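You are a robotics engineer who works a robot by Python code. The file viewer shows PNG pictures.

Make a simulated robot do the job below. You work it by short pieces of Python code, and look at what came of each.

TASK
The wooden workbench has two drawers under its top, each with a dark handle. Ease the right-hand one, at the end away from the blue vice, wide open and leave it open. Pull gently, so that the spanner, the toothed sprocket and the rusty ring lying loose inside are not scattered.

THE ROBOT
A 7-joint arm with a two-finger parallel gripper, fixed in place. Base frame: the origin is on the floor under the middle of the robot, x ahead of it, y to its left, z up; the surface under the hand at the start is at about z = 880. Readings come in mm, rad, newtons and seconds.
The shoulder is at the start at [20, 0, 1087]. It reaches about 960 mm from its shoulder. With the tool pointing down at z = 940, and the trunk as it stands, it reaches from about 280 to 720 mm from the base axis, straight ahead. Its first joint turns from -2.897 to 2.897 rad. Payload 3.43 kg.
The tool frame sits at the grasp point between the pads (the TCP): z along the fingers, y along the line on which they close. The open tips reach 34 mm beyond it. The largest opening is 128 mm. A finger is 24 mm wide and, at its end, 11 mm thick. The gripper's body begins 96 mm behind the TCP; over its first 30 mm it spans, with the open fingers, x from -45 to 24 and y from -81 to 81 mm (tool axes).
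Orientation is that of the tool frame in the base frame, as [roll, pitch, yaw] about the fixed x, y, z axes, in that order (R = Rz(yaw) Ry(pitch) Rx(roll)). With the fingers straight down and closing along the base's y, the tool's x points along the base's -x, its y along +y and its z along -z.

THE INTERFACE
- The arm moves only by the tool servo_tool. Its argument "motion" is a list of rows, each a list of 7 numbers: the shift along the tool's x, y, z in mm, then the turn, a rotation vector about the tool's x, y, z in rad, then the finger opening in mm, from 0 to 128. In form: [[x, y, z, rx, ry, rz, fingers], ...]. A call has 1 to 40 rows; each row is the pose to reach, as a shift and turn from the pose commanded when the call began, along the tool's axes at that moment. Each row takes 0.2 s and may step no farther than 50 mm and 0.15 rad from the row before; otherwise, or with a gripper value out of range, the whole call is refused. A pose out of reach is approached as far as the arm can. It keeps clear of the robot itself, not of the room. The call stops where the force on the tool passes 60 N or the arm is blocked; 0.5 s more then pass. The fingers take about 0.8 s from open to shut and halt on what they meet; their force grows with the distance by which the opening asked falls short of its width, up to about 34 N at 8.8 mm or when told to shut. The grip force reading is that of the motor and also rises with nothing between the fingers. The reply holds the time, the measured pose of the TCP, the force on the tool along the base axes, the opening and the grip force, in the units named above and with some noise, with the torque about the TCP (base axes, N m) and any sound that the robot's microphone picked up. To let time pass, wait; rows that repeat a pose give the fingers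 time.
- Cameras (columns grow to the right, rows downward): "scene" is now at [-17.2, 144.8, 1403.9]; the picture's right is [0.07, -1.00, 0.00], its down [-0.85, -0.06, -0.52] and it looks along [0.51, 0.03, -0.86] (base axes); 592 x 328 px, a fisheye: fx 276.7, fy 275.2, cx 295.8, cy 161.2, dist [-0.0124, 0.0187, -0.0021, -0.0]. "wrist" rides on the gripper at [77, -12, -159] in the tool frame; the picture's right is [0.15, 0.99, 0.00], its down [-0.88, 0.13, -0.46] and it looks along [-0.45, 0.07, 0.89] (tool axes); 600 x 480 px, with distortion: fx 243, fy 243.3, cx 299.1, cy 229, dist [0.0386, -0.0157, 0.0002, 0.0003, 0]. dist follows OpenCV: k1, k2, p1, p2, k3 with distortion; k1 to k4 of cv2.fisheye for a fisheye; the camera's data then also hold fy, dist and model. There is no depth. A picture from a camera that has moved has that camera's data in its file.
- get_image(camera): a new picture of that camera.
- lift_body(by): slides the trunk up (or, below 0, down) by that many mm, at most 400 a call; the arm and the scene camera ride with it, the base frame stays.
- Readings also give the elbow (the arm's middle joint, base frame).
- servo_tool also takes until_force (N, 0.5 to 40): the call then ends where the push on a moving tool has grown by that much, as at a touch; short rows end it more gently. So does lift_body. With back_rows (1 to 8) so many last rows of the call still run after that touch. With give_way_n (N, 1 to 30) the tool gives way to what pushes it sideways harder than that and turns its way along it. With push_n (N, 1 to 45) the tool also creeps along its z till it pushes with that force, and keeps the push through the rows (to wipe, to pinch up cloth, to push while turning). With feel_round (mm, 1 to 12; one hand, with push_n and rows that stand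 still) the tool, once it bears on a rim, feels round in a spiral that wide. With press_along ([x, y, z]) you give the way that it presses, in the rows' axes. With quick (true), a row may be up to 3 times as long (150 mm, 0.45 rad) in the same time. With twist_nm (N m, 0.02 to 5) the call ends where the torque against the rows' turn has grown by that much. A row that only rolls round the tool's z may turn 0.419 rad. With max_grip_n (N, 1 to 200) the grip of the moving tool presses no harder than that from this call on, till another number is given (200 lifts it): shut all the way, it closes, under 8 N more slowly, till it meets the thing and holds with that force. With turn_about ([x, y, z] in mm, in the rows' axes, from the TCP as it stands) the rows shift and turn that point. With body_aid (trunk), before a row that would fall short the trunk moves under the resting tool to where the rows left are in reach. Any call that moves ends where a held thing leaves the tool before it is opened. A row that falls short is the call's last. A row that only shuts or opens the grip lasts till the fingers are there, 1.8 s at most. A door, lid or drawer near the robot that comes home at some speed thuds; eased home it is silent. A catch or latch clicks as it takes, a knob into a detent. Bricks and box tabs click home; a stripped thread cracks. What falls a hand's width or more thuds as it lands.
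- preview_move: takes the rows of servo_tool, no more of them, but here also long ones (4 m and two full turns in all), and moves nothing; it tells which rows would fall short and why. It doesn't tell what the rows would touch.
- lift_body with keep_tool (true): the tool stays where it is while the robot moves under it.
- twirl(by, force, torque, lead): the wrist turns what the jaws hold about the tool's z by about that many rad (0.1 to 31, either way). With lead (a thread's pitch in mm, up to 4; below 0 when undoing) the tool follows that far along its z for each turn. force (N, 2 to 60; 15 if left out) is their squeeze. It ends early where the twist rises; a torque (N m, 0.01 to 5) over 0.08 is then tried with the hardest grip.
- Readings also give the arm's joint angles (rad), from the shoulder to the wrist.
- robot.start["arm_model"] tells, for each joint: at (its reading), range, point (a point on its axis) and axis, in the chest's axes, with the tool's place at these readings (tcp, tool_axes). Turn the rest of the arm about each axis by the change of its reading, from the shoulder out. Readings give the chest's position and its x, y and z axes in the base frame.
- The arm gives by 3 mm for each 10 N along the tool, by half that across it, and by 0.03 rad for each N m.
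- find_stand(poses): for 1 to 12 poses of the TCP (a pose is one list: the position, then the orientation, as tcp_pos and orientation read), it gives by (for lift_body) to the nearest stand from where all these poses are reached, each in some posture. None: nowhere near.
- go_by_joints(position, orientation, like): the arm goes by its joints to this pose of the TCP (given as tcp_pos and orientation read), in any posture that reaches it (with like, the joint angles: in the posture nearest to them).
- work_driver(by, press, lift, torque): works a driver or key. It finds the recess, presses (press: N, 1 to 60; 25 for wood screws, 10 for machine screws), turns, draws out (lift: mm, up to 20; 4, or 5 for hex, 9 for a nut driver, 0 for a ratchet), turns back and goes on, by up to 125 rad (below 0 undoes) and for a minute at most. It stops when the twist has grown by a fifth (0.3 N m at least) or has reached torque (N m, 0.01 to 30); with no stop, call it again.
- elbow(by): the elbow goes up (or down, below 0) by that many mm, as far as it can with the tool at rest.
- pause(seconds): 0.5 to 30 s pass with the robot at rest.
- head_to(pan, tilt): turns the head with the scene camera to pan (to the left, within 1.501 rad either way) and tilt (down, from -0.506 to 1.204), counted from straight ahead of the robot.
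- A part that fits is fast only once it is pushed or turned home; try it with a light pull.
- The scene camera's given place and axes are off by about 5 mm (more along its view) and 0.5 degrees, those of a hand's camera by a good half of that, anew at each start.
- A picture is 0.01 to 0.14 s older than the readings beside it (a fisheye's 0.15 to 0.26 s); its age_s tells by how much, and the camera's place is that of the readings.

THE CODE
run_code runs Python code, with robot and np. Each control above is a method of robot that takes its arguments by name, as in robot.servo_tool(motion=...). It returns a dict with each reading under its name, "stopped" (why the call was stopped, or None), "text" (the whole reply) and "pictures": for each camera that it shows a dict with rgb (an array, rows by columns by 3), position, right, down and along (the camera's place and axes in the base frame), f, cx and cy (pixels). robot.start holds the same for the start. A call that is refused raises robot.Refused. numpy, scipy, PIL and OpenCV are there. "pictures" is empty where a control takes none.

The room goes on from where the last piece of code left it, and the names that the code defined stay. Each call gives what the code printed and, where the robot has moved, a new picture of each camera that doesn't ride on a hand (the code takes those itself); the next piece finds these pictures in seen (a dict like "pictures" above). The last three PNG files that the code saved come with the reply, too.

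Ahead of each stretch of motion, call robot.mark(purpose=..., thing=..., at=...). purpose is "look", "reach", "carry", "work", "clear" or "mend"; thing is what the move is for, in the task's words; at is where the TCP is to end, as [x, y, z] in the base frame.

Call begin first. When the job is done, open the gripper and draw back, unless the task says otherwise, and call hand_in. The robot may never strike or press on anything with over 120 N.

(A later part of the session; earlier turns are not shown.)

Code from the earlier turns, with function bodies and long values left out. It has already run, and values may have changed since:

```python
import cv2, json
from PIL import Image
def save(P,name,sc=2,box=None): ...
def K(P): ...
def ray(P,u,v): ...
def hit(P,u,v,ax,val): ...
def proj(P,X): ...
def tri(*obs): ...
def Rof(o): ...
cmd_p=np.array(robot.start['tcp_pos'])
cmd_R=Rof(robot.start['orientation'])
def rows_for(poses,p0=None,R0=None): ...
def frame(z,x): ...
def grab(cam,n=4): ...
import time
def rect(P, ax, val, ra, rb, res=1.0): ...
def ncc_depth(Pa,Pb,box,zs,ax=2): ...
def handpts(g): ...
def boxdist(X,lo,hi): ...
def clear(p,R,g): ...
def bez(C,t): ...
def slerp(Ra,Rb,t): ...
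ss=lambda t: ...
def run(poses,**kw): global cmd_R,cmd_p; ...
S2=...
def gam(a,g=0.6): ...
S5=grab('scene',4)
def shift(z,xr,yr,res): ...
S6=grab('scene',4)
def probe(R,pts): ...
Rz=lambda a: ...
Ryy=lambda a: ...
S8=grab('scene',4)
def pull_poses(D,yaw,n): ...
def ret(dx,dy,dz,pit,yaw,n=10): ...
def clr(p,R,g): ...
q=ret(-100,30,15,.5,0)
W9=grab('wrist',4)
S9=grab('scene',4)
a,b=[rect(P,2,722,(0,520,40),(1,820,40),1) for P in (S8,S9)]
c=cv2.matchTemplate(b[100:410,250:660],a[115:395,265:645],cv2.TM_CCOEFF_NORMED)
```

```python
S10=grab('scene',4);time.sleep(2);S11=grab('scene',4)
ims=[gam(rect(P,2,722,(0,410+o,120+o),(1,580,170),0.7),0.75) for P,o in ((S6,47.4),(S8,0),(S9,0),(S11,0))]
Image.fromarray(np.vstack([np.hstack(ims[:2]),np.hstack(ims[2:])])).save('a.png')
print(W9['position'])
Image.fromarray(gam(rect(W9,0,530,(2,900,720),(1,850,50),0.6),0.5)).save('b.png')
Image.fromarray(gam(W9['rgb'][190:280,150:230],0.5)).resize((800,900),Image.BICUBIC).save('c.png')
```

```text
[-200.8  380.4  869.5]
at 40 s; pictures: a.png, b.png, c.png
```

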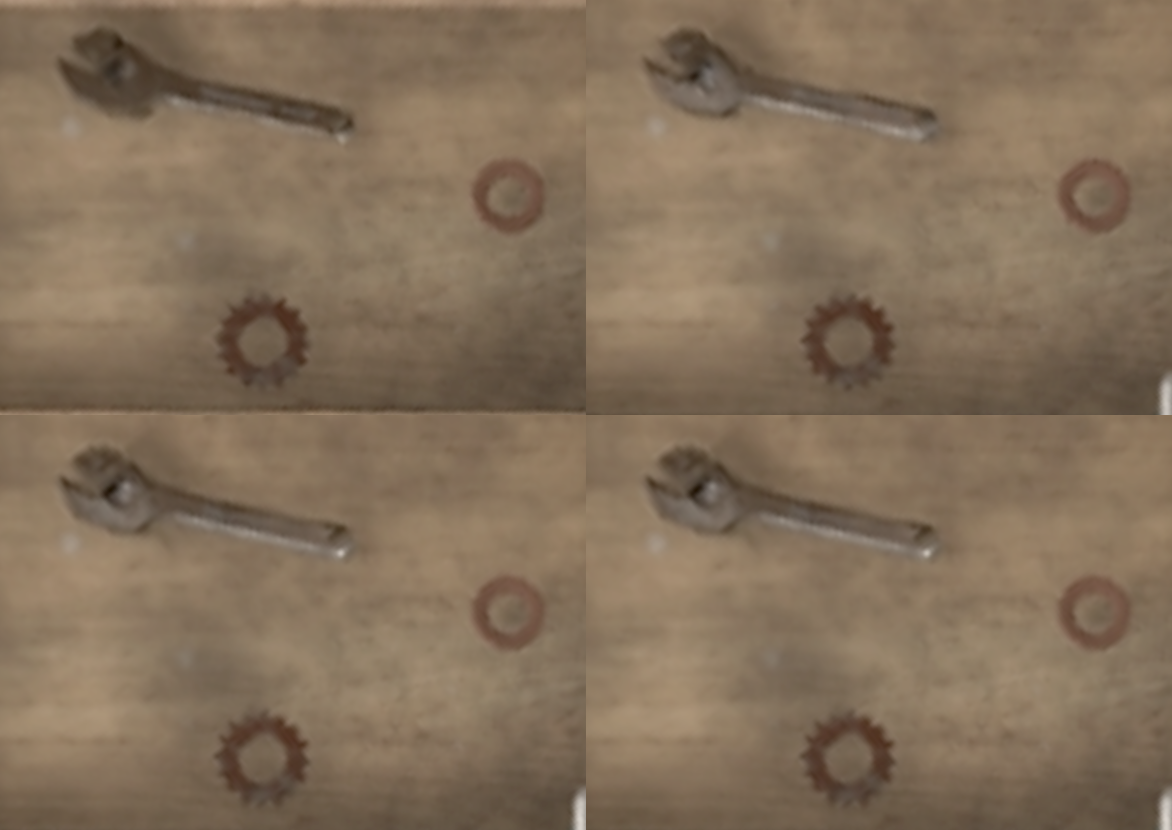

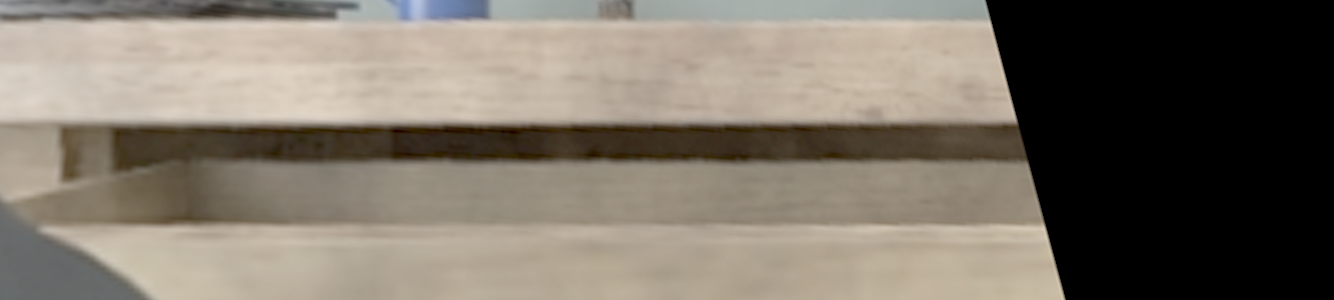

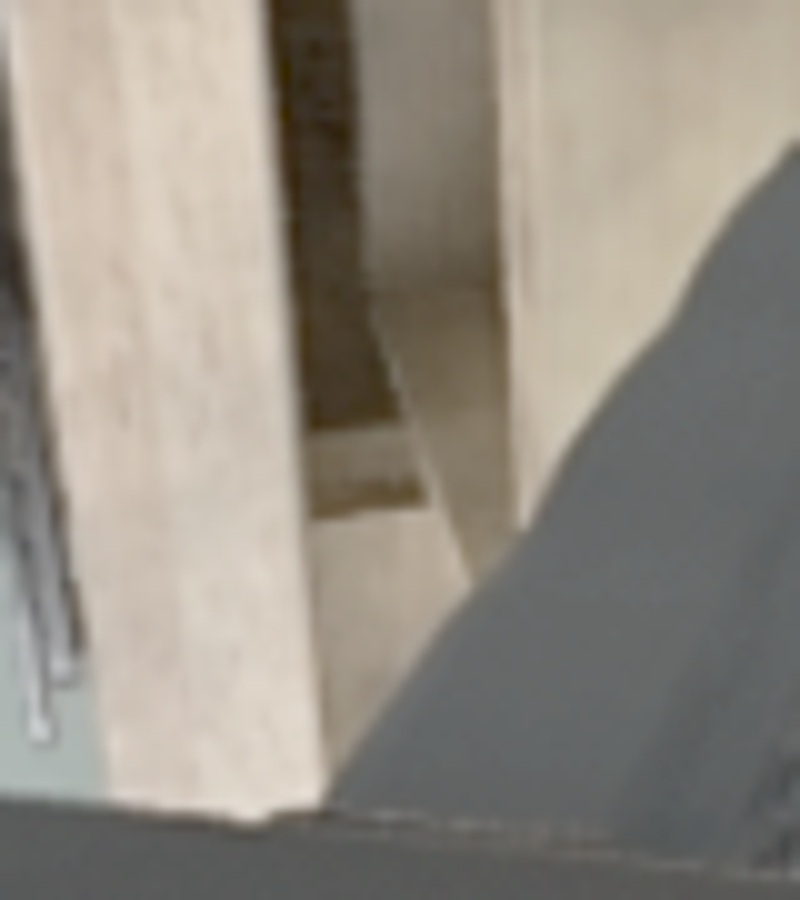

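Request:
hand_in()

```text
Handed in.
```

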